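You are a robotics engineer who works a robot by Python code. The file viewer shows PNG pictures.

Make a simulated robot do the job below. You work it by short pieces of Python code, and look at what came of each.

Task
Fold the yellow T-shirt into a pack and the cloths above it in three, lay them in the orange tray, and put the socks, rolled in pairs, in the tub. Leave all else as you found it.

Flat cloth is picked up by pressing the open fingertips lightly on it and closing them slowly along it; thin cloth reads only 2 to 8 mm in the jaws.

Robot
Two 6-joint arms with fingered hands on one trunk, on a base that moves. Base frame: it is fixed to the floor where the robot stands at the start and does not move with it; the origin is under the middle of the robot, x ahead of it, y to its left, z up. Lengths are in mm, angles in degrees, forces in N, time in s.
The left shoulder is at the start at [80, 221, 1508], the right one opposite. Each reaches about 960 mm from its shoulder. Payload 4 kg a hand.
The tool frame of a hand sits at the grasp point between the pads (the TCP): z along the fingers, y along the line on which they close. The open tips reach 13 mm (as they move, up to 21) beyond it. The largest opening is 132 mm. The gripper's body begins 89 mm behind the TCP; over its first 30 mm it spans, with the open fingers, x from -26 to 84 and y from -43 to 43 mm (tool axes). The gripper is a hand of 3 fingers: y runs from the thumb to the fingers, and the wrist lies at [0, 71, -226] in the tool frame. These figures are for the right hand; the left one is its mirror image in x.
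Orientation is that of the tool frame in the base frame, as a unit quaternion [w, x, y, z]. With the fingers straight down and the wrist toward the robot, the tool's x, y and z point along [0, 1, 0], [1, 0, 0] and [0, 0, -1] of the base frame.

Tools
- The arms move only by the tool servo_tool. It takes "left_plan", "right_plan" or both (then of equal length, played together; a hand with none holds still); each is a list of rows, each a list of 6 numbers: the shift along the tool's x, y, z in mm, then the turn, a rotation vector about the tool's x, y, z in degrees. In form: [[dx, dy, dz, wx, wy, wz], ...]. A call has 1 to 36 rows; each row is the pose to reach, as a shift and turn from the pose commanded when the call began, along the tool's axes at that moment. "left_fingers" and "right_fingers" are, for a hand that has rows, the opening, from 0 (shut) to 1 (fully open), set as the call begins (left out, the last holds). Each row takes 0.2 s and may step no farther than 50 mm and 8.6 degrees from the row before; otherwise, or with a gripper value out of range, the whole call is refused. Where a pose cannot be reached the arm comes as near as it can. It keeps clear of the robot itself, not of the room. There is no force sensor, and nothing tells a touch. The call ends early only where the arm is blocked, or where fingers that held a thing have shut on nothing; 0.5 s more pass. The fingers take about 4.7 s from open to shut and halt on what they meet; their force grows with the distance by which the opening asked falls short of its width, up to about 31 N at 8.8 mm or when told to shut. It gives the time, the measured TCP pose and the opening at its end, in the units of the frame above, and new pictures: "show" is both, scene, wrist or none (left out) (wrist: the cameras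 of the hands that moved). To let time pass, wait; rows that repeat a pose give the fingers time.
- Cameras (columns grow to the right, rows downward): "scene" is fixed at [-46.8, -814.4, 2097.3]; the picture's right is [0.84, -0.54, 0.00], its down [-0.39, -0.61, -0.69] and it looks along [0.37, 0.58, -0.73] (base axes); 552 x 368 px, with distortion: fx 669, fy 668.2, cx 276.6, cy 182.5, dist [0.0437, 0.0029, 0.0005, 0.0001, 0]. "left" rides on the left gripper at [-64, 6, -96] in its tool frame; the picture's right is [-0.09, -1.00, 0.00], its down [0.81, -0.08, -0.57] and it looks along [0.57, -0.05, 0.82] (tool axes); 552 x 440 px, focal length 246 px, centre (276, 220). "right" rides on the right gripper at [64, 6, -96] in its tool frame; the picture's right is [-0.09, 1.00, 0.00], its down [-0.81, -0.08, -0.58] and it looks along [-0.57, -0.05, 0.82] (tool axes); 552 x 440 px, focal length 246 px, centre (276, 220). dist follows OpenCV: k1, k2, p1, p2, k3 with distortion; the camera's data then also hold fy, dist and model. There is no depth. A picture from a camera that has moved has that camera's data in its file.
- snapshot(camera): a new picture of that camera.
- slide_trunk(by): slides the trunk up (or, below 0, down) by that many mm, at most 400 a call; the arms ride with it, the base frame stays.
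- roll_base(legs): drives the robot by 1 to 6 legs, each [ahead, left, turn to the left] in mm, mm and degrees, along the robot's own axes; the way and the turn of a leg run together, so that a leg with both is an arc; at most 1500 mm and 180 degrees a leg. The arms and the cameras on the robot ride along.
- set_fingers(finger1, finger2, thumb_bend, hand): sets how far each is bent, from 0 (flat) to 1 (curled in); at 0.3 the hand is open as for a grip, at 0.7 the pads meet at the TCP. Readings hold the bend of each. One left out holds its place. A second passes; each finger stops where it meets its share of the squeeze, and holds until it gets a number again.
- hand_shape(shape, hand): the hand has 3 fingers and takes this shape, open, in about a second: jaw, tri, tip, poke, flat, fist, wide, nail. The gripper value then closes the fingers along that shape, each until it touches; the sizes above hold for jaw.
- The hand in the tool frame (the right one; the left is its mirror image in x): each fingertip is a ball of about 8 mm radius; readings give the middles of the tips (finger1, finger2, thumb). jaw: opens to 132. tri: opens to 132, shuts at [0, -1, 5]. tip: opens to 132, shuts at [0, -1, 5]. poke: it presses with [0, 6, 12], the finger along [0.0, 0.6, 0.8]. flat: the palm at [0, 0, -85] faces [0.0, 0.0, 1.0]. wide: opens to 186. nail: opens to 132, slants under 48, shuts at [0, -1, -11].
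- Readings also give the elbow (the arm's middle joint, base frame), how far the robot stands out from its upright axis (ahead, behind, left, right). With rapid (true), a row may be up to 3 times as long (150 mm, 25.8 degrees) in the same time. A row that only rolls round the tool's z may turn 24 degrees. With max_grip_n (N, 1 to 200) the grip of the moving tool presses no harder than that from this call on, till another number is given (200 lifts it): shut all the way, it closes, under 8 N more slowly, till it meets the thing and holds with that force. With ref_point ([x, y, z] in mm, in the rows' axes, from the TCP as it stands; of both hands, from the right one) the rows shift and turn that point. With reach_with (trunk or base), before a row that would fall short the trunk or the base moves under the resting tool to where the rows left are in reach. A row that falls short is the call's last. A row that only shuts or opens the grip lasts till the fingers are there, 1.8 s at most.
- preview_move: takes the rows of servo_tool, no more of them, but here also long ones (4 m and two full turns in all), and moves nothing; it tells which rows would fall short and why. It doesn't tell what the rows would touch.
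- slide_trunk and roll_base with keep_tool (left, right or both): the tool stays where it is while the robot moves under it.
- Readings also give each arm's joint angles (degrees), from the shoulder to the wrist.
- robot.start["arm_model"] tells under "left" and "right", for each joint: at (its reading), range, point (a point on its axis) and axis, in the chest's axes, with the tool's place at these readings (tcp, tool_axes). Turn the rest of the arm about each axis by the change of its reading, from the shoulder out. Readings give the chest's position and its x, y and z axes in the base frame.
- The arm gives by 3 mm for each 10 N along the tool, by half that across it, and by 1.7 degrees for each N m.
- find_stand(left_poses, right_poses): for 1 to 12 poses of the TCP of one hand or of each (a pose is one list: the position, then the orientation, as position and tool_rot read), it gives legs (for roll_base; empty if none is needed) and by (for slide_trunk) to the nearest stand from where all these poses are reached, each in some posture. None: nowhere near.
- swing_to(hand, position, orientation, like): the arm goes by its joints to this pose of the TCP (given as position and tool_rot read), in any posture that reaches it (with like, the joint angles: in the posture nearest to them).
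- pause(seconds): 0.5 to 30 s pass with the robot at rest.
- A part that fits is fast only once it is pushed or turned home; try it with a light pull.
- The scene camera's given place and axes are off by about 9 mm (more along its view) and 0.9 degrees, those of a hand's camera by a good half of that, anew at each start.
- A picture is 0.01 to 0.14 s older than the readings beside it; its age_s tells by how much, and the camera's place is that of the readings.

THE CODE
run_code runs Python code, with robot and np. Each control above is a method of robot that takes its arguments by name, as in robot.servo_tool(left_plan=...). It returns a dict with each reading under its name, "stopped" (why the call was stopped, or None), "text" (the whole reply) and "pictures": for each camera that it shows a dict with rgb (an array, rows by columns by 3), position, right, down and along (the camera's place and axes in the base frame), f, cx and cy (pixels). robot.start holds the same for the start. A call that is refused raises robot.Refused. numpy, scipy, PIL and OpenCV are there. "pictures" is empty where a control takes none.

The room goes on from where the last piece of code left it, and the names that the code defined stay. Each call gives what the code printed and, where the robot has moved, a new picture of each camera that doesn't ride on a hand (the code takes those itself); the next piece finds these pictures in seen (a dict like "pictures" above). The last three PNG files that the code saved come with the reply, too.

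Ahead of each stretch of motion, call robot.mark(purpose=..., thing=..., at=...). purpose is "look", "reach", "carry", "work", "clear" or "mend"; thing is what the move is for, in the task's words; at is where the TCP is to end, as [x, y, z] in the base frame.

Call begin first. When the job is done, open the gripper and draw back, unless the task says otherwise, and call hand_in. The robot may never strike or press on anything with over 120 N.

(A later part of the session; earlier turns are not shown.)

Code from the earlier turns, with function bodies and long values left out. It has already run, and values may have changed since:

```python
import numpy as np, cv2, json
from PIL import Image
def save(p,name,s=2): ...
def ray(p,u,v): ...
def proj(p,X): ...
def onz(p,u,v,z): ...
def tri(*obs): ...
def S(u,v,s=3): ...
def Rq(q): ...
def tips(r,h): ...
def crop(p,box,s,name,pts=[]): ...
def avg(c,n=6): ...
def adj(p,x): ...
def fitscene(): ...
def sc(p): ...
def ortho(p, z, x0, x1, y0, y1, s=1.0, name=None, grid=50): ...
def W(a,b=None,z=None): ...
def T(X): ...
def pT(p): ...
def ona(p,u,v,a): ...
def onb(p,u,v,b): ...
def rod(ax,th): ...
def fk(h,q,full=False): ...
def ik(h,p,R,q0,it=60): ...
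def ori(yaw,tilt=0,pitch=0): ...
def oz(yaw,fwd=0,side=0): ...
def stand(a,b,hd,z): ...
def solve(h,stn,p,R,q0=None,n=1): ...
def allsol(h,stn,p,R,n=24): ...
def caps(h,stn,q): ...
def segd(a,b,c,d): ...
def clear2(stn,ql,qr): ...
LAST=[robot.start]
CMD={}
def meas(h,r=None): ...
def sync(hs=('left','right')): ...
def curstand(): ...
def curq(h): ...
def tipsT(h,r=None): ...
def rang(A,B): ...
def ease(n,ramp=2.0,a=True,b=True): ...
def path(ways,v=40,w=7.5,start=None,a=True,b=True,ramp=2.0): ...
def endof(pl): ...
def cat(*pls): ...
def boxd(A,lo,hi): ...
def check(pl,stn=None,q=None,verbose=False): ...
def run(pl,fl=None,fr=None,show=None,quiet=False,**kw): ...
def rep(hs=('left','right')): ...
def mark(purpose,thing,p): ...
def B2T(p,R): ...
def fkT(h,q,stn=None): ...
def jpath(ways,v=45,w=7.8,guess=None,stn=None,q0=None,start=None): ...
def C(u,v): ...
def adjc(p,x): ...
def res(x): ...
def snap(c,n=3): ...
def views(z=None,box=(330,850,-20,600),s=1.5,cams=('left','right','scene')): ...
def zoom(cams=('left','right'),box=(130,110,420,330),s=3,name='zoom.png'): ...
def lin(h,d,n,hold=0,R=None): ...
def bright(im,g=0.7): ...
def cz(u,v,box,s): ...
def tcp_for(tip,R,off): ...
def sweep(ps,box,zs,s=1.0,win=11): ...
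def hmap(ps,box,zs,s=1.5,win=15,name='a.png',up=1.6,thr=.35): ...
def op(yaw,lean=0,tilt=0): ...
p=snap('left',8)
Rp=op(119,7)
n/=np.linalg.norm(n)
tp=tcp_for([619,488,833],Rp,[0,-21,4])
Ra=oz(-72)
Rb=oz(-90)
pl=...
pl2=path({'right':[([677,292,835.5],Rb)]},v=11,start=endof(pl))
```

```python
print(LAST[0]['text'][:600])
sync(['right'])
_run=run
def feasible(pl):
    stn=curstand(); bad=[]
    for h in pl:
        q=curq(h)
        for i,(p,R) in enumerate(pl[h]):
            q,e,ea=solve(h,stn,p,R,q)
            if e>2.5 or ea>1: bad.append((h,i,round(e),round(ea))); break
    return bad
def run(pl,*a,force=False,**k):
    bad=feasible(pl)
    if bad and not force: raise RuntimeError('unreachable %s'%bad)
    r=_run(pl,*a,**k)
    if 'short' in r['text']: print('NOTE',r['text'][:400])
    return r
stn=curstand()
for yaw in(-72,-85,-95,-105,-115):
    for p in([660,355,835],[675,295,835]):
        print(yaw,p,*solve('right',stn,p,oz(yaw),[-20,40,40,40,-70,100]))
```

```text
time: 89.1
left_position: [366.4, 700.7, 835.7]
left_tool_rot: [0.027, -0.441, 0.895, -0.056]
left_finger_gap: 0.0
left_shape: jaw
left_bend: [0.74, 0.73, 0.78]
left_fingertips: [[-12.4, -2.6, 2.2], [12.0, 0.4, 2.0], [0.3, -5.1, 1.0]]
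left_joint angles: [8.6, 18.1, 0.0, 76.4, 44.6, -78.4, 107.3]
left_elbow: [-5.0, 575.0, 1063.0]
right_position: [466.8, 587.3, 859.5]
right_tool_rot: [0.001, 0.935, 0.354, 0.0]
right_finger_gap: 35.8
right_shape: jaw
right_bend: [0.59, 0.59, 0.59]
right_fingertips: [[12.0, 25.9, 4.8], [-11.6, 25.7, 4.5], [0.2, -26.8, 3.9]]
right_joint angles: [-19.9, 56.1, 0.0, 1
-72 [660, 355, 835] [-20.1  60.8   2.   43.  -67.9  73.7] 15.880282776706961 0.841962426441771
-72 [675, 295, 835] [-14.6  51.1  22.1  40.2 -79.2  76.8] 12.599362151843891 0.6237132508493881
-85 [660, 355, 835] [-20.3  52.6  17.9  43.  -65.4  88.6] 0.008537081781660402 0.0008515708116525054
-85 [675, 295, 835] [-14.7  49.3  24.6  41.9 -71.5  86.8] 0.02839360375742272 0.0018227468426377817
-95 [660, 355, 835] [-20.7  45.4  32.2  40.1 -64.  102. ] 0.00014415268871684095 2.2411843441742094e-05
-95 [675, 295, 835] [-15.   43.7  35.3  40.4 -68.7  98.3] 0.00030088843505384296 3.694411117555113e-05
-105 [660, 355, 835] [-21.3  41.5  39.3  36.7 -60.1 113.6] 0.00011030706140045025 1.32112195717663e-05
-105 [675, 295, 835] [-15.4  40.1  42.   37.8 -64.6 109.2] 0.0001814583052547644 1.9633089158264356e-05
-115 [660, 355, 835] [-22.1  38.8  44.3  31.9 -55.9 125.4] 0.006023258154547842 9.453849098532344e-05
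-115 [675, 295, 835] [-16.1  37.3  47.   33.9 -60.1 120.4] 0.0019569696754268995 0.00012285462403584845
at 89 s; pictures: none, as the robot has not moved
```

```python
Ra=oz(-92); Rb=oz(-110)
pl=path({'right':[([654,359,852],Ra),([654,359,835.5],Ra)]},v=12)
pl2=path({'right':[([670,298,835.5],Rb)]},v=11,start=endof(pl))
mark('mend','yellow T-shirt',pl2['right'][-1][0])
run(cat(pl,pl2)); V=views()
```

```text
t 92.4 right [668.6 298.5 836.6] err [-1.4  0.5  1.1] 0.4 gap 36.8 tips [[12.0, 25.9, 4.8], [-11.6, 25.7, 4.5], [0.2, -26.8, 3.9]] tipz [831.7 831.9 832.9]
at 93 s; pictures: scene, hands.png, top.png
```

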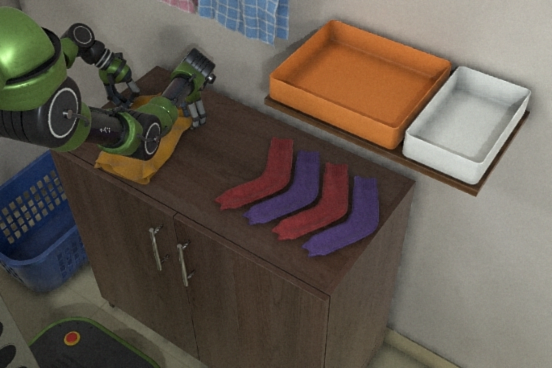

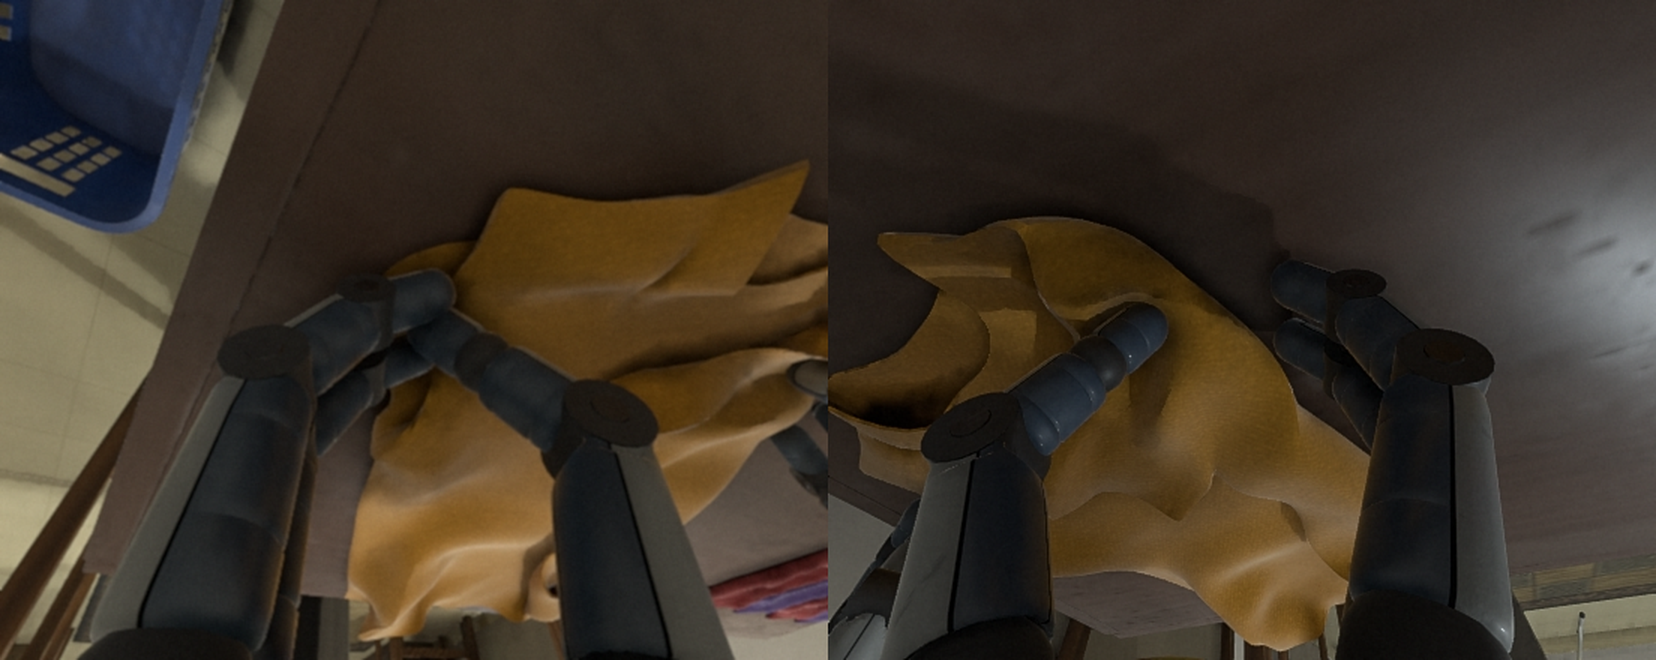

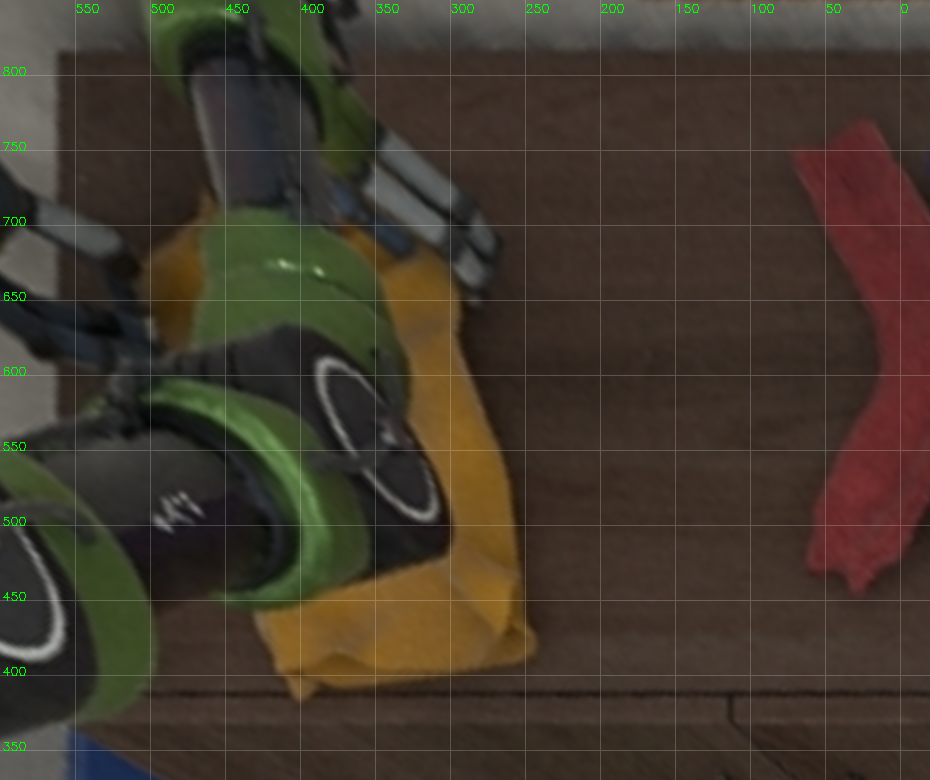

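```python
pl=path({'left':[([615,497,880],op(115,5)),([590,470,1000],oz(92,26))],
         'right':[([666,296,880],oz(-108,3)),([560,215,1000],oz(-92,28))]},v=[22,38])
check(pl)
mark('mend','yellow T-shirt',pl['left'][-1][0])
run(pl,fl=40/132,fr=40/132); V=views()
Image.fromarray(bright(np.hstack([ortho(V[c],828,360,800,220,560,1.7) for c in('left','right','scene')]))).save('c.png')
```

```text
rows 9 {'left': [0.0, 0.0, 18.3, 7.1], 'right': [0.0, 0.0, 27.8, 11.9]} arms 126 {'shelf': (144, 'r', 3, 8), 'trayfront': (152, 'r', 3, 8), 'wall': (77, 'r', 6, 0), 'top': (90, 'l', 4, 0)}
   q {'left': [5.0, 11.0, 112.0, 42.0, -97.0, 93.0], 'right': [-12.0, 7.0, 117.0, 33.0, -87.0, 103.0]}
t 95.0 left [590.8 469.4 998.8] err [ 0.8 -0.6 -1.2] 0.3 gap 40.6 tips [[-12.0, 28.0, 4.5], [12.2, 28.2, 5.3], [-0.3, -29.4, 3.8]] tipz [999.5 988.3 996. ]
t 95.0 right [559.  214.2 999.8] err [-1.  -0.8 -0.2] 0.3 gap 39.7 tips [[12.7, 27.4, 4.9], [-12.0, 28.2, 5.0], [-0.5, -29.0, 3.8]] tipz [1000.9  989.3  996.7]
at 95 s; pictures: scene, hands.png, top.png, c.png
```

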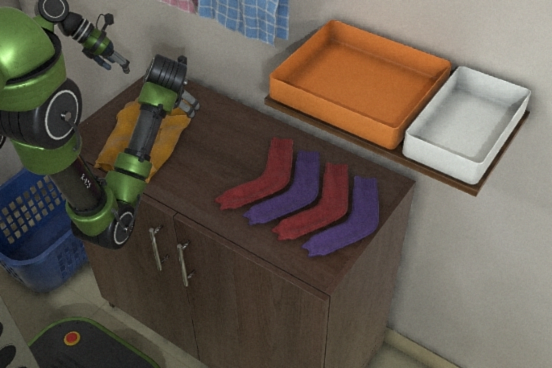

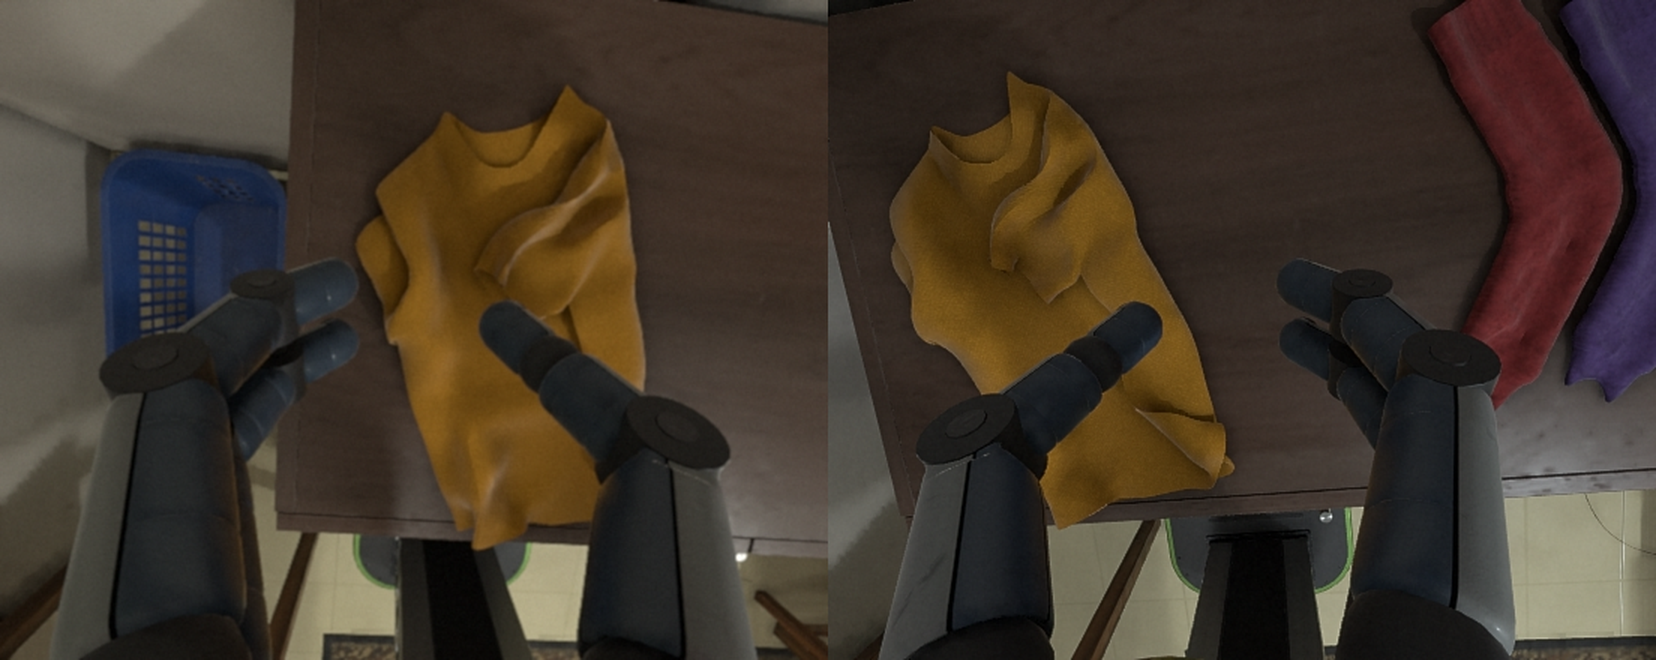

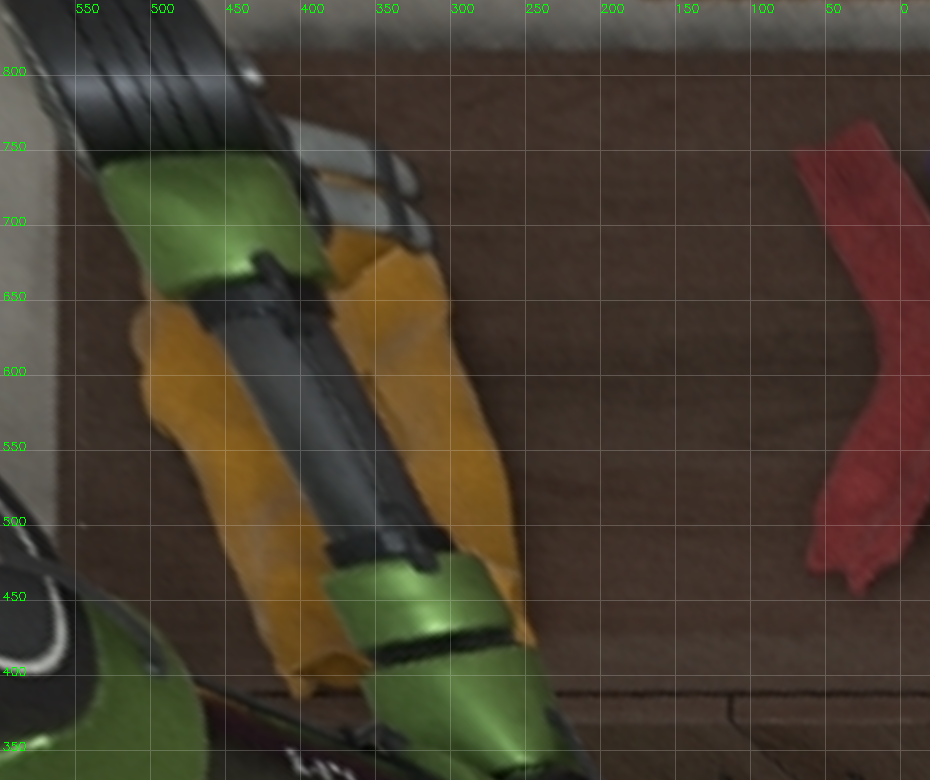

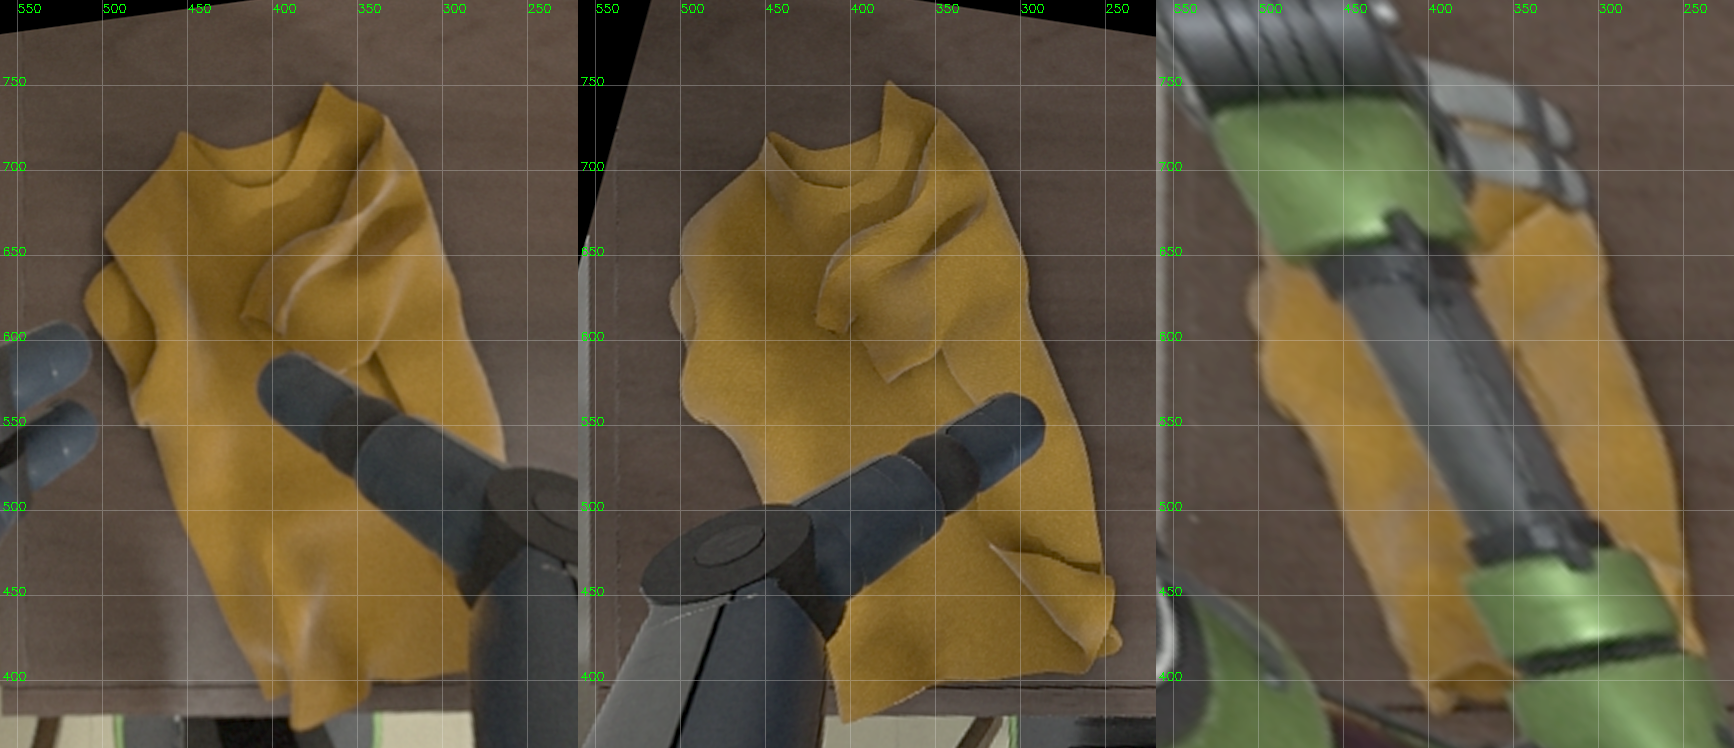

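```python
Rp=op(119,24); F=[0,33,5]
tp=tcp_for([617,498,832],Rp,F); print(tp,tp+Rp@[0,-33,4])
Ra=oz(-92)
pl=path({'left':[(tp+[0,4,50],op(115,20)),(tp,Rp)],'right':[([618,322,885],oz(-92,3)),([622,326,835],Ra)]},v=[36,14])
check(pl)
mark('mend','yellow T-shirt',tp)
run(pl,fl=50/132,fr=30/132); zoom(name='z0.png',box=(60,40,490,380),s=2)
```

```text
[630.6 473.4 850. ] [646.  445.6 859.8]
rows 12 {'left': [0.0, 0.0, 19.0, 6.4], 'right': [0.0, 0.0, 27.7, 9.0]} arms 83 {'shelf': (148, 'r', 3, 0), 'trayfront': (156, 'r', 3, 0), 'wall': (118, 'r', 6, 10), 'top': (85, 'r', 4, 11)}
   q {'left': [12.0, 18.0, 73.0, 63.0, -75.0, 98.0], 'right': [-19.0, 33.0, 54.0, 38.0, -74.0, 105.0]}
t 98.0 left [630.7 473.5 850. ] err [0.1 0.1 0. ] 0.1 gap 49.6 tips [[-12.0, 31.5, 4.6], [12.8, 33.0, 4.9], [-0.5, -33.9, 3.8]] tipz [833.  832.1 860.3]
t 98.0 right [620.9 325.9 838. ] err [-1.1 -0.1  3. ] 0.3 gap 30.4 tips [[11.3, 22.4, 5.3], [-11.5, 23.0, 5.2], [-0.1, -24.4, 4.0]] tipz [832.8 832.8 834. ]
at 98 s; pictures: scene, z0.png
```

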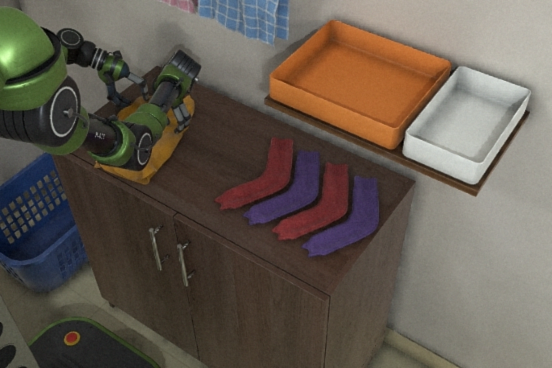

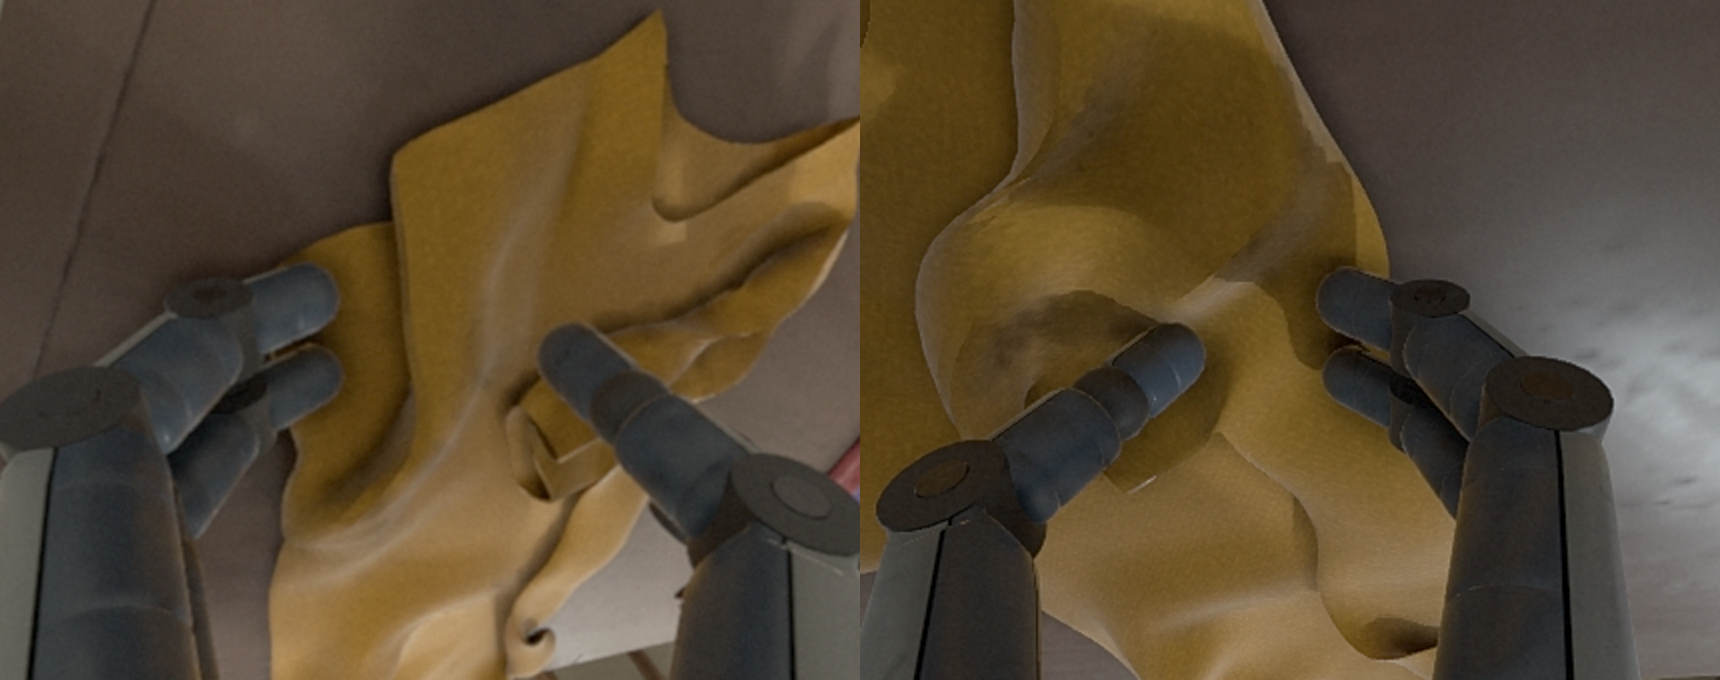

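```python
p,R=CMD['left']
pr=[CMD['right']]+path({'right':[([632,266,835],oz(-104))]},v=10)['right']
pl={'left':[(p+[0,0,-3],R)]*len(pr),'right':pr}
mark('mend','yellow T-shirt',pr[-1][0])
run(pl); V=views()
```

```text
t 100.5 left [631.2 473.3 850. ] err [ 0.5 -0.1  3. ] 0.3 gap 49.3 tips [[-11.6, 32.2, 4.3], [11.9, 33.4, 5.5], [-0.5, -33.9, 3.8]] tipz [833.  831.5 860.2]
t 100.5 right [630.3 267.2 838.3] err [-1.7  1.2  3.3] 0.2 gap 29.4 tips [[11.3, 22.4, 5.3], [-11.5, 23.0, 5.2], [-0.1, -24.4, 4.0]] tipz [832.9 833.1 834.4]
at 100 s; pictures: scene, hands.png, top.png
```

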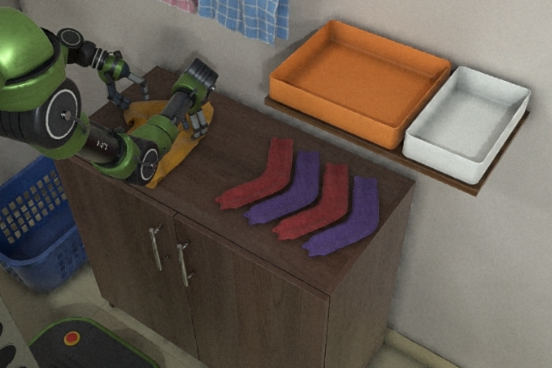

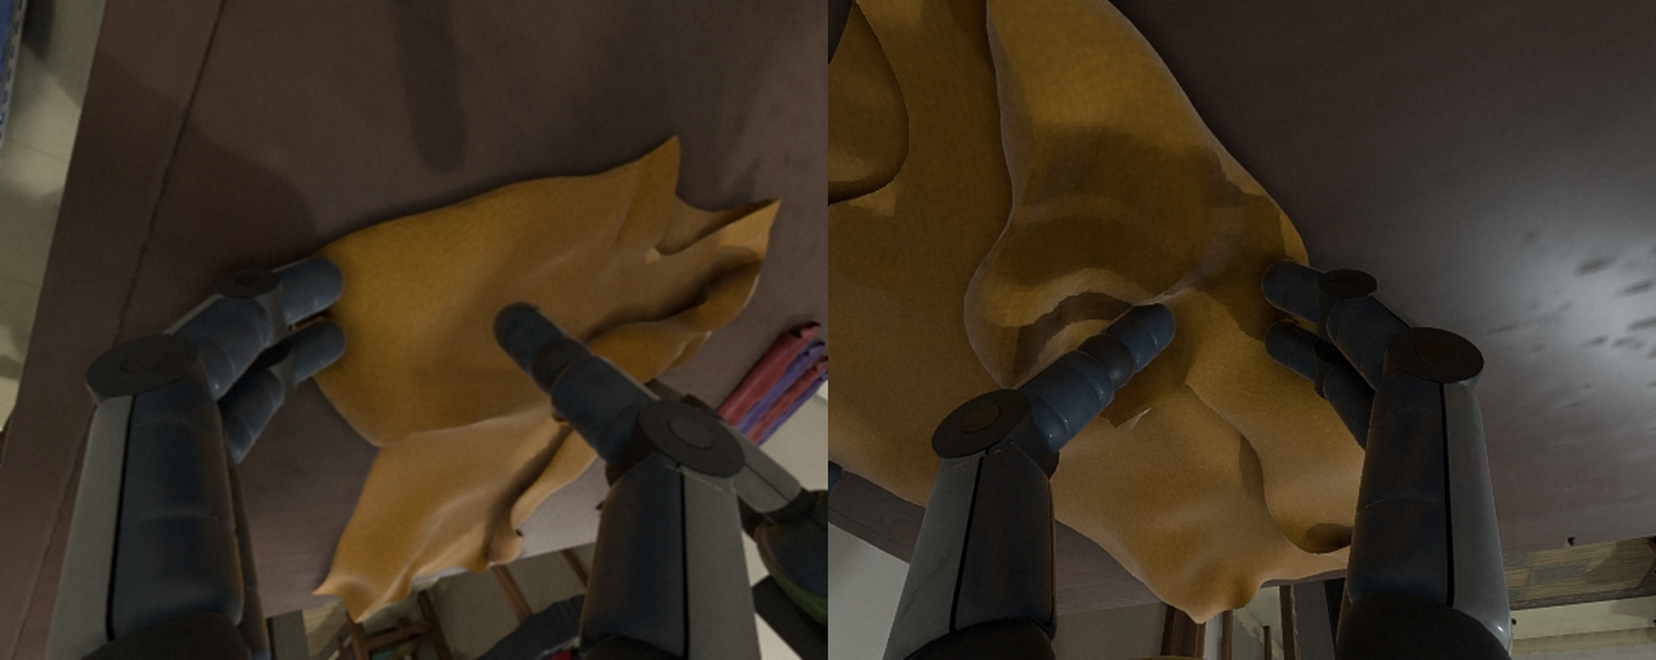

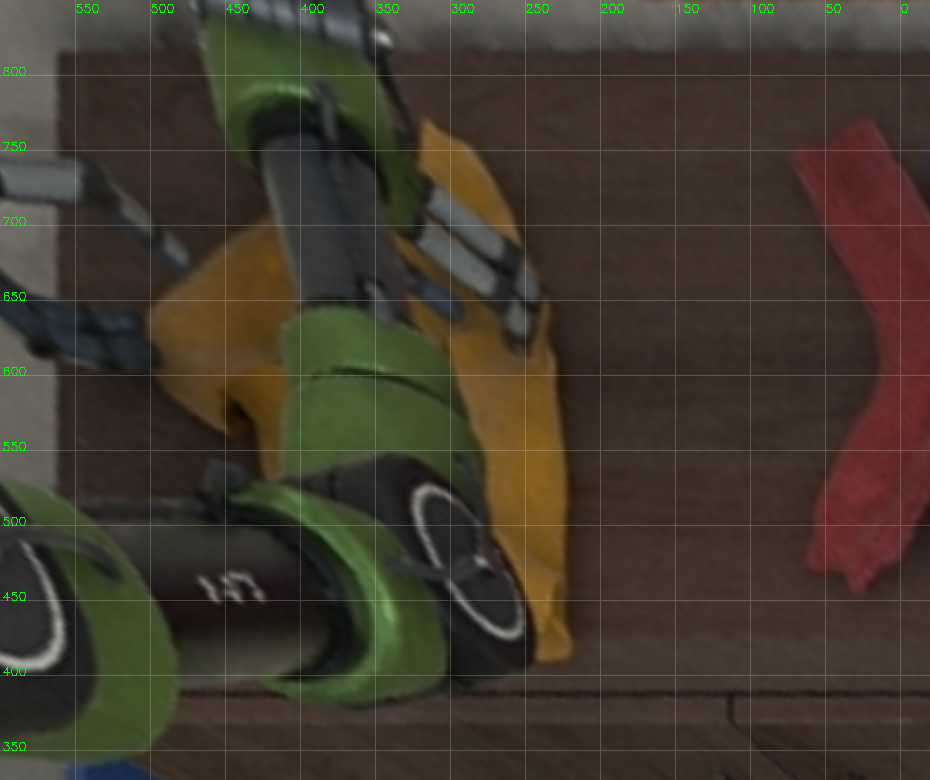

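```python
pl=path({'left':[([630,473,890],op(113,16)),([595,450,985],oz(92,26))],
         'right':[([626,266,880],oz(-102,3)),([500,250,985],oz(-92,28))]},v=[22,38])
check(pl)
mark('reach','yellow T-shirt',pl['left'][-1][0])
run(pl,fl=40/132,fr=38/132); V=views()
Image.fromarray(bright(np.hstack([ortho(V[c],826,360,800,190,530,1.7) for c in('left','right','scene')]))).save('c.png')
```

```text
rows 9 {'left': [0.0, 0.0, 21.5, 7.3], 'right': [0.0, 0.0, 23.4, 10.9]} arms 128 {'shelf': (171, 'r', 3, 5), 'trayfront': (180, 'r', 3, 5), 'wall': (112, 'r', 6, 0), 'top': (93, 'r', 4, 0)}
   q {'left': [2.0, 11.0, 110.0, 41.0, -93.0, 93.0], 'right': [-20.0, -1.0, 124.0, 29.0, -83.0, 108.0]}
t 103.1 left [595.3 449.6 984.3] err [ 0.3 -0.4 -0.7] 0.3 gap 38.4 tips [[-12.0, 26.6, 5.1], [12.1, 27.5, 4.8], [0.2, -28.8, 4.4]] tipz [984.4 974.2 980.8]
t 103.1 right [499.  249.1 985.5] err [-1.  -0.9  0.5] 0.1 gap 38.4 tips [[12.5, 26.7, 5.0], [-11.9, 27.1, 4.8], [0.4, -28.0, 3.8]] tipz [986.5 975.2 982.8]
at 103 s; pictures: scene, hands.png, top.png, c.png
```

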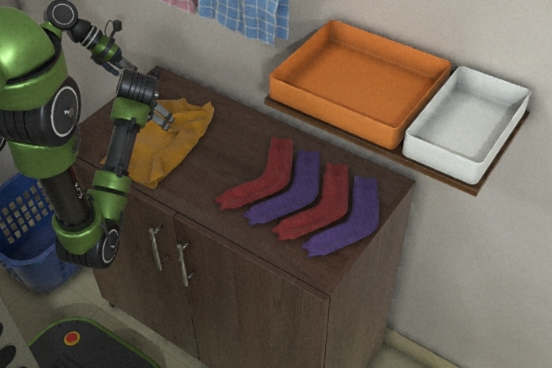

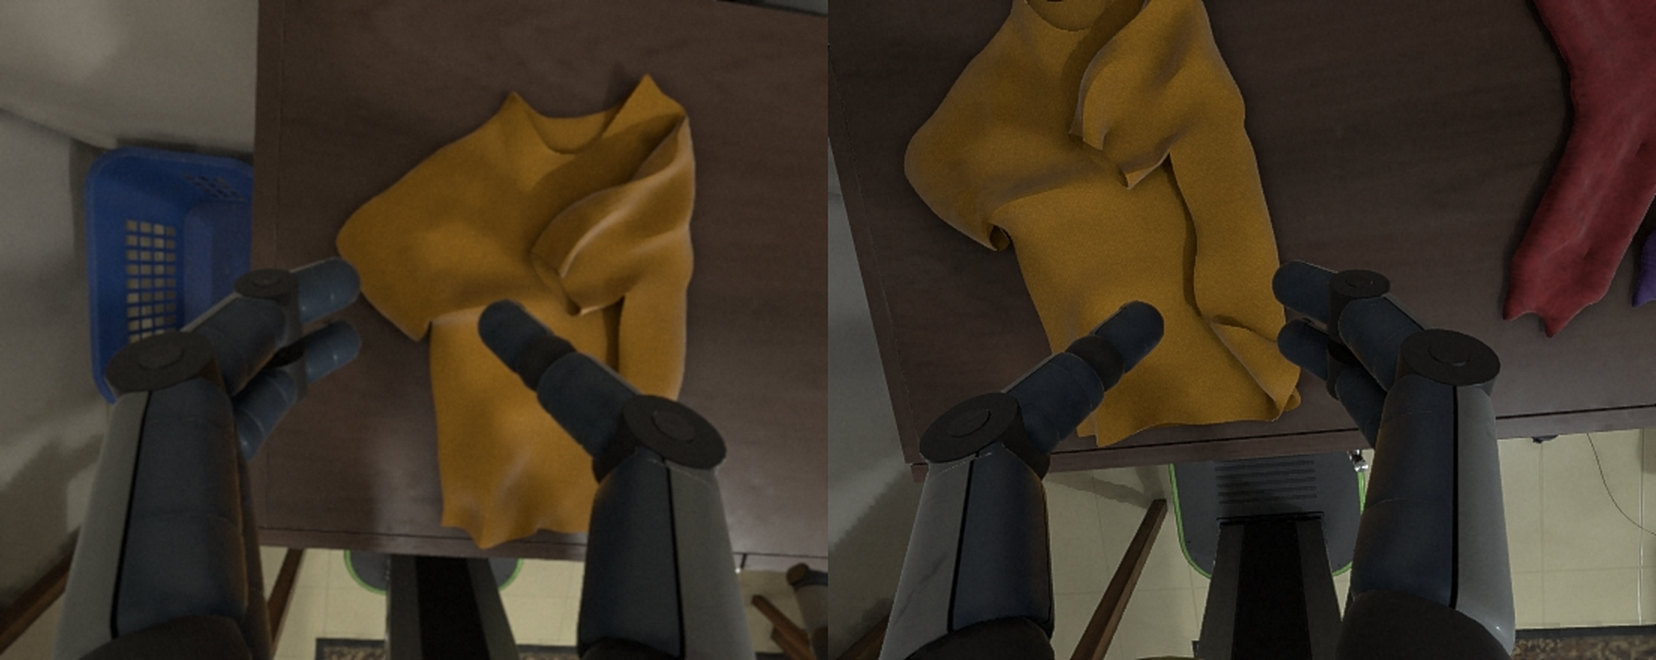

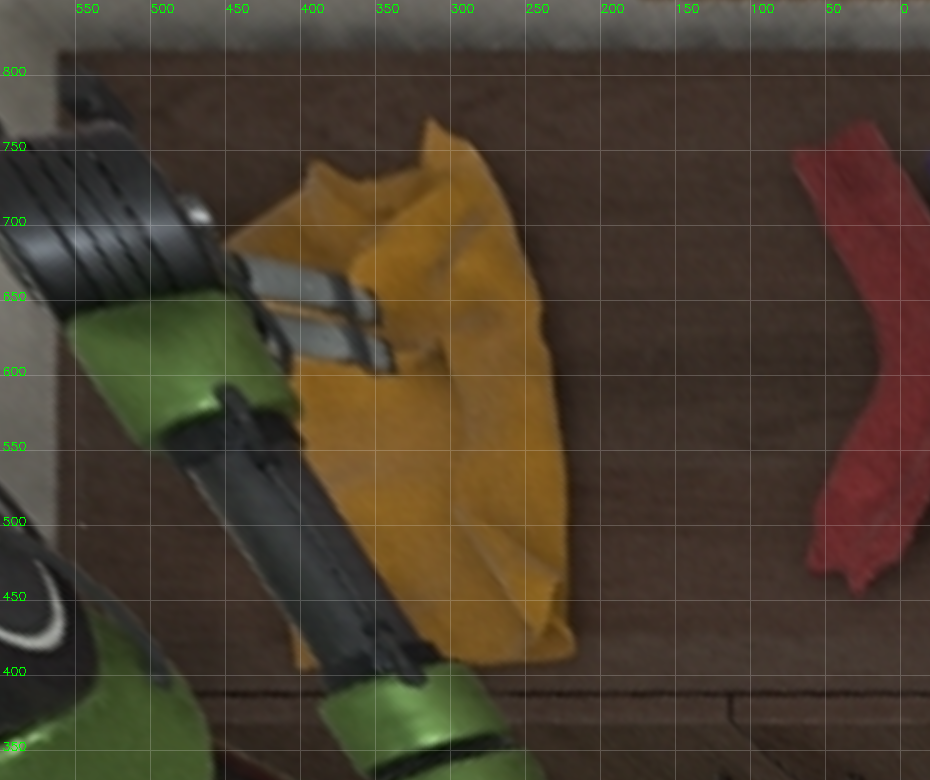

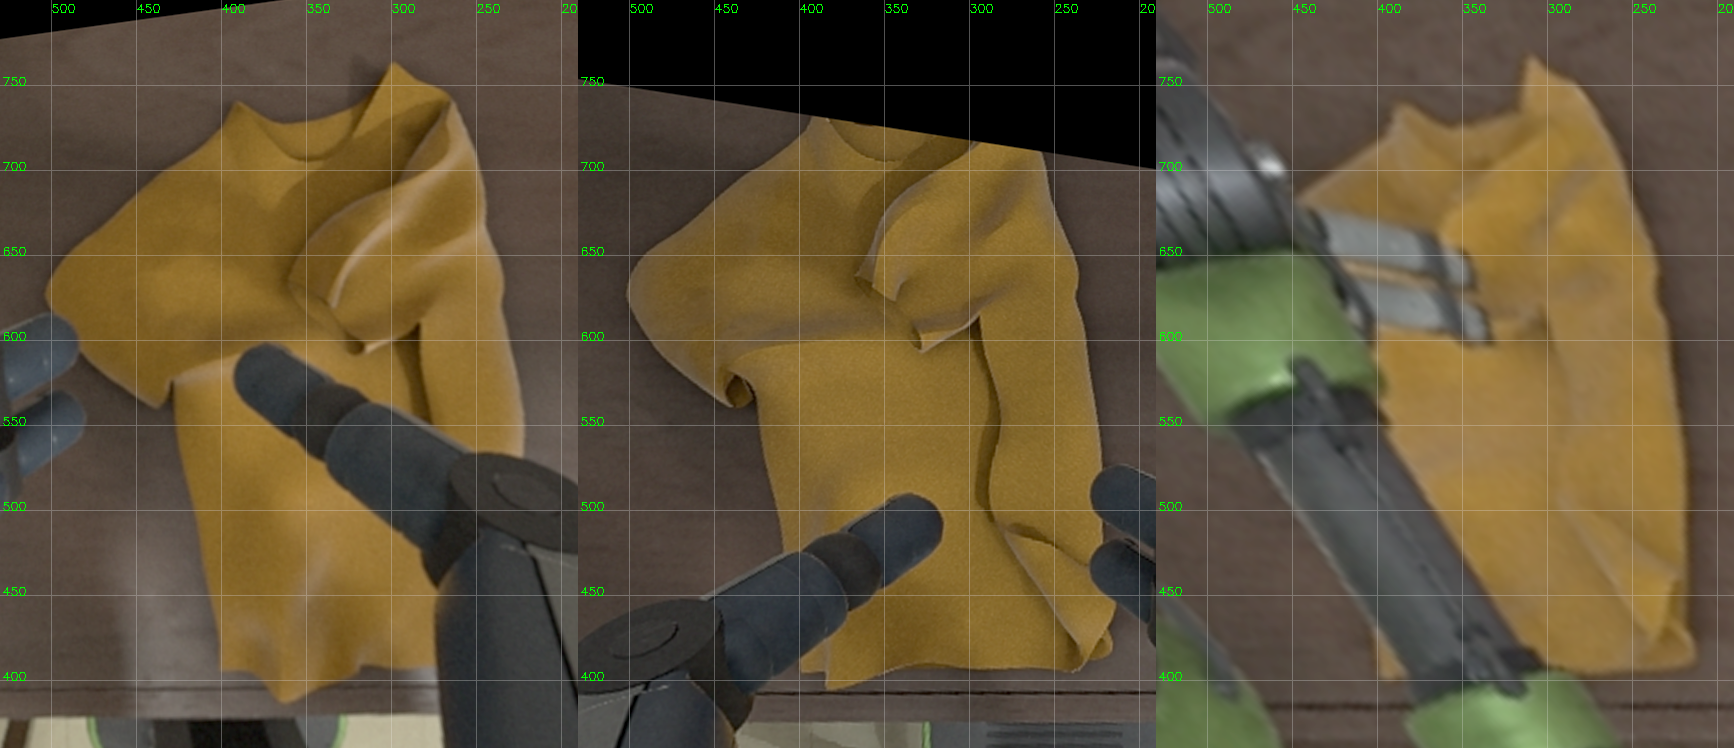

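```python
RL2=oz(103); RR2=oz(-83)
pl=path({'left':[([632,468,880],oz(101,4)),([635,468,833.5],RL2)],
         'right':[([440,362,885],oz(-85,4)),([434,373,832.8],RR2)]},v=[38,14])
check(pl)
mark('reach','yellow T-shirt',pl['left'][-1][0])
run(pl); zoom(name='z0.png')
```

```text
rows 10 {'left': [0.0, 0.0, 21.7, 8.4], 'right': [0.0, 0.0, 25.1, 5.7]} arms 76 {'shelf': (211, 'r', 3, 0), 'trayfront': (222, 'r', 3, 0), 'wall': (108, 'l', 6, 8), 'top': (83, 'r', 4, 9)}
   q {'left': [3.0, 27.0, 64.0, 40.0, -85.0, 98.0], 'right': [-33.0, 9.0, 90.0, 36.0, -81.0, 116.0]}
t 105.8 left [635.5 467.5 836.2] err [ 0.5 -0.5  2.7] 0.3 gap 39.4 tips [[-12.0, 26.6, 5.1], [12.1, 27.5, 4.8], [0.2, -28.8, 4.4]] tipz [831.2 831.5 831.7]
t 105.8 right [431.9 372.4 835.7] err [-2.1 -0.6  2.9] 0.2 gap 38.4 tips [[12.5, 26.7, 5.0], [-11.9, 27.1, 4.8], [0.4, -28.0, 3.8]] tipz [830.8 831.  831.8]
at 106 s; pictures: scene, z0.png
```

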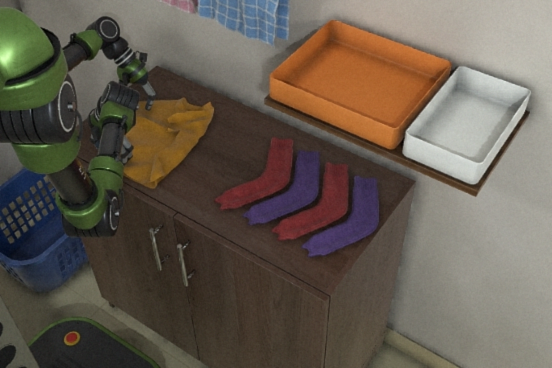

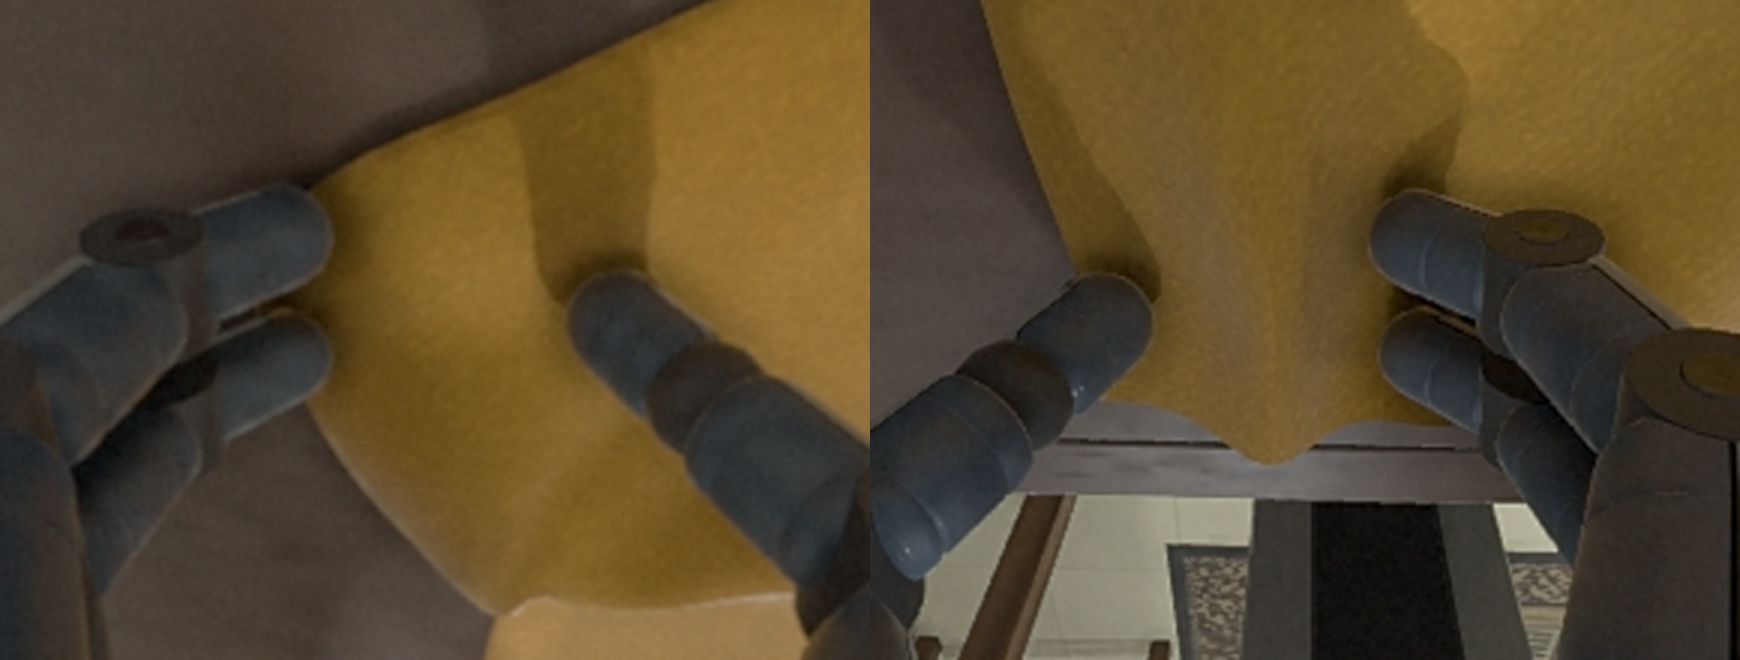

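```python
p,R=CMD['left']; n=-R[:,1]; d=n*9+[3,0,-.5]
pl={'left':[(p+[0,0,8]+d*.15,R),(p+[0,0,8]+d*.85,R),(p+[0,0,1]+d,R),(p+d,R)]}
mark('reach','yellow T-shirt',pl['left'][-1][0])
run(pl)
pl={'left':lin('left',n*3,6,3),'right':lin('right',[0,-3,0],6,3)}
mark('work','yellow T-shirt',pl['left'][-1][0])
run(pl,fl=0,fr=0); zoom(name='z0.png'); V=views(cams=('scene',))
```

```text
t 107.3 left [640.3 459.7 836.3] err [0.3 0.5 3.3] 0.3 gap 41.0 tips [[-12.0, 26.6, 5.1], [13.0, 29.6, 4.3], [0.2, -28.8, 4.4]] tipz [831.2 832.1 831.8]
t 111.2 left [641.6 456.5 834.5] err [0.9 0.2 1.5] 0.2 gap 8.3 tips [[-12.5, 14.9, 4.3], [12.4, 18.3, 1.5], [0.0, 5.2, -0.5]] tipz [830.3 833.  835. ]
t 111.2 right [432.7 371.6 836.2] err [-1.3  1.6  3.4] 0.0 gap 0.0 tips [[11.4, 8.4, 4.7], [-11.4, 7.2, 5.5], [0.4, -5.9, 4.4]] tipz [831.5 830.7 831.8]
at 111 s; pictures: scene, z0.png, top.png
```

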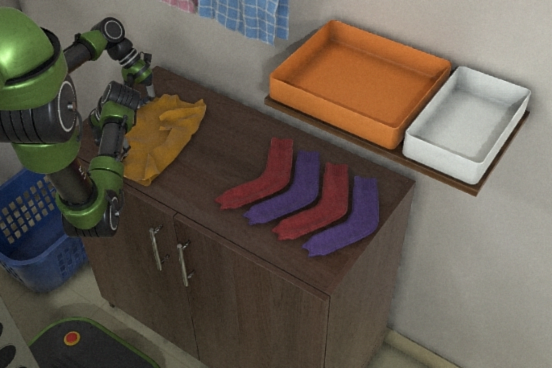

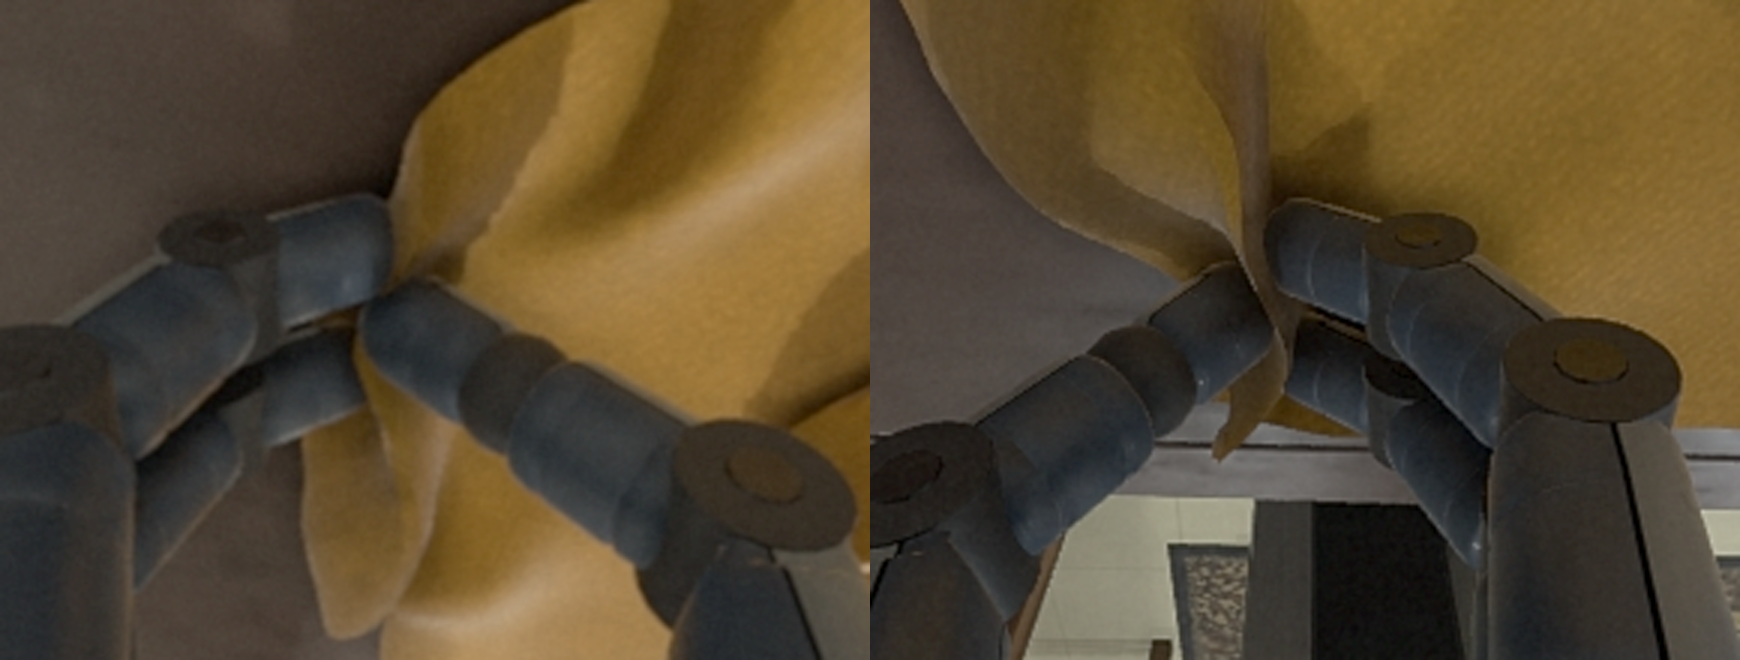

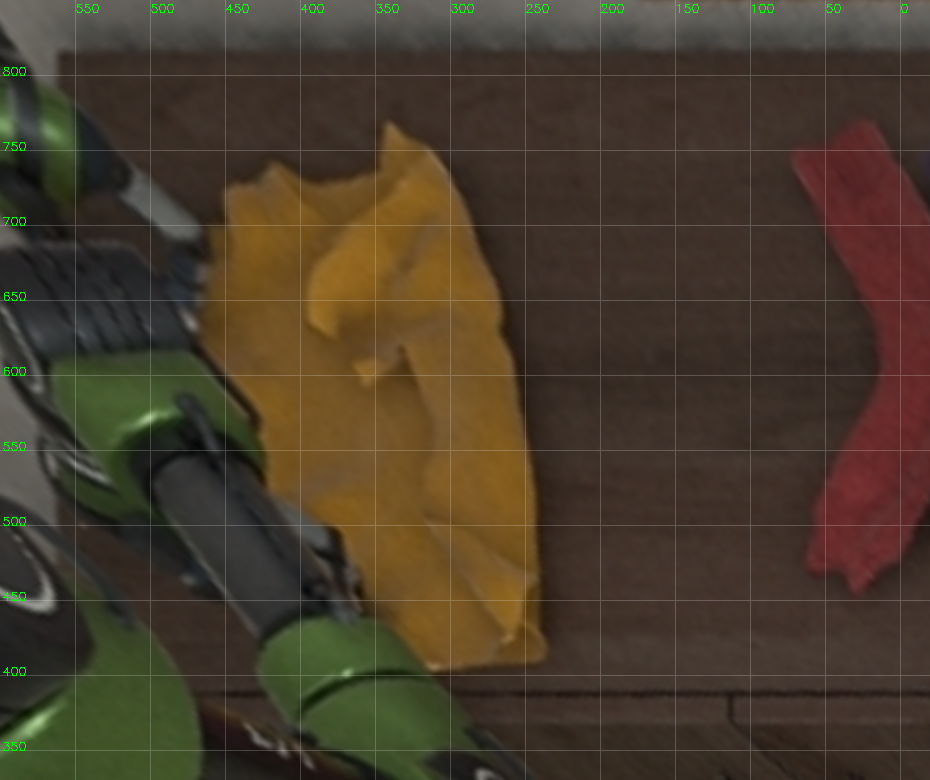

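```python
pl=path({'left':[([641,457,862],oz(103)),([644,440,890],oz(101)),([651,392,909],oz(99)),([659,340,888],oz(97)),([662,322,858],oz(96))],
         'right':[([433,372,845],oz(-83)),([433,369,853],oz(-83)),([434,358,858],oz(-83)),([435,344,855],oz(-83)),([436,337,848],oz(-83))]},v=18)
check(pl)
mark('work','yellow T-shirt',pl['left'][-1][0])
run(pl); V=views()
Image.fromarray(bright(np.hstack([ortho(V[c],830,360,800,190,470,2) for c in('left','right','scene')]))).save('c.png')
```

```text
rows 13 {'left': [0.0, 0.0, 24.3, 4.0], 'right': [0.0, 0.0, 28.8, 1.0]} arms 44 {'shelf': (268, 'r', 3, 12), 'trayfront': (284, 'r', 3, 12), 'wall': (79, 'l', 6, 12), 'top': (86, 'r', 4, 0)}
   q {'left': [-11.0, 36.0, 53.0, 39.0, -78.0, 103.0], 'right': [-28.0, 6.0, 95.0, 37.0, -86.0, 114.0]}
t 114.4 left [662.1 321.  858.3] err [ 0.1 -1.   0.3] 0.4 gap 7.0 tips [[-12.5, 14.9, 4.3], [11.2, 18.2, 2.7], [-0.6, 6.9, -1.4]] tipz [853.9 855.7 859.7]
t 114.4 right [434.7 336.  848.4] err [-1.3 -1.   0.4] 0.2 gap 0.0 tips [[11.4, 8.4, 4.7], [-11.7, 6.8, 5.3], [0.1, -4.1, 3.9]] tipz [843.7 843.1 844.5]
at 114 s; pictures: scene, hands.png, top.png, c.png
```

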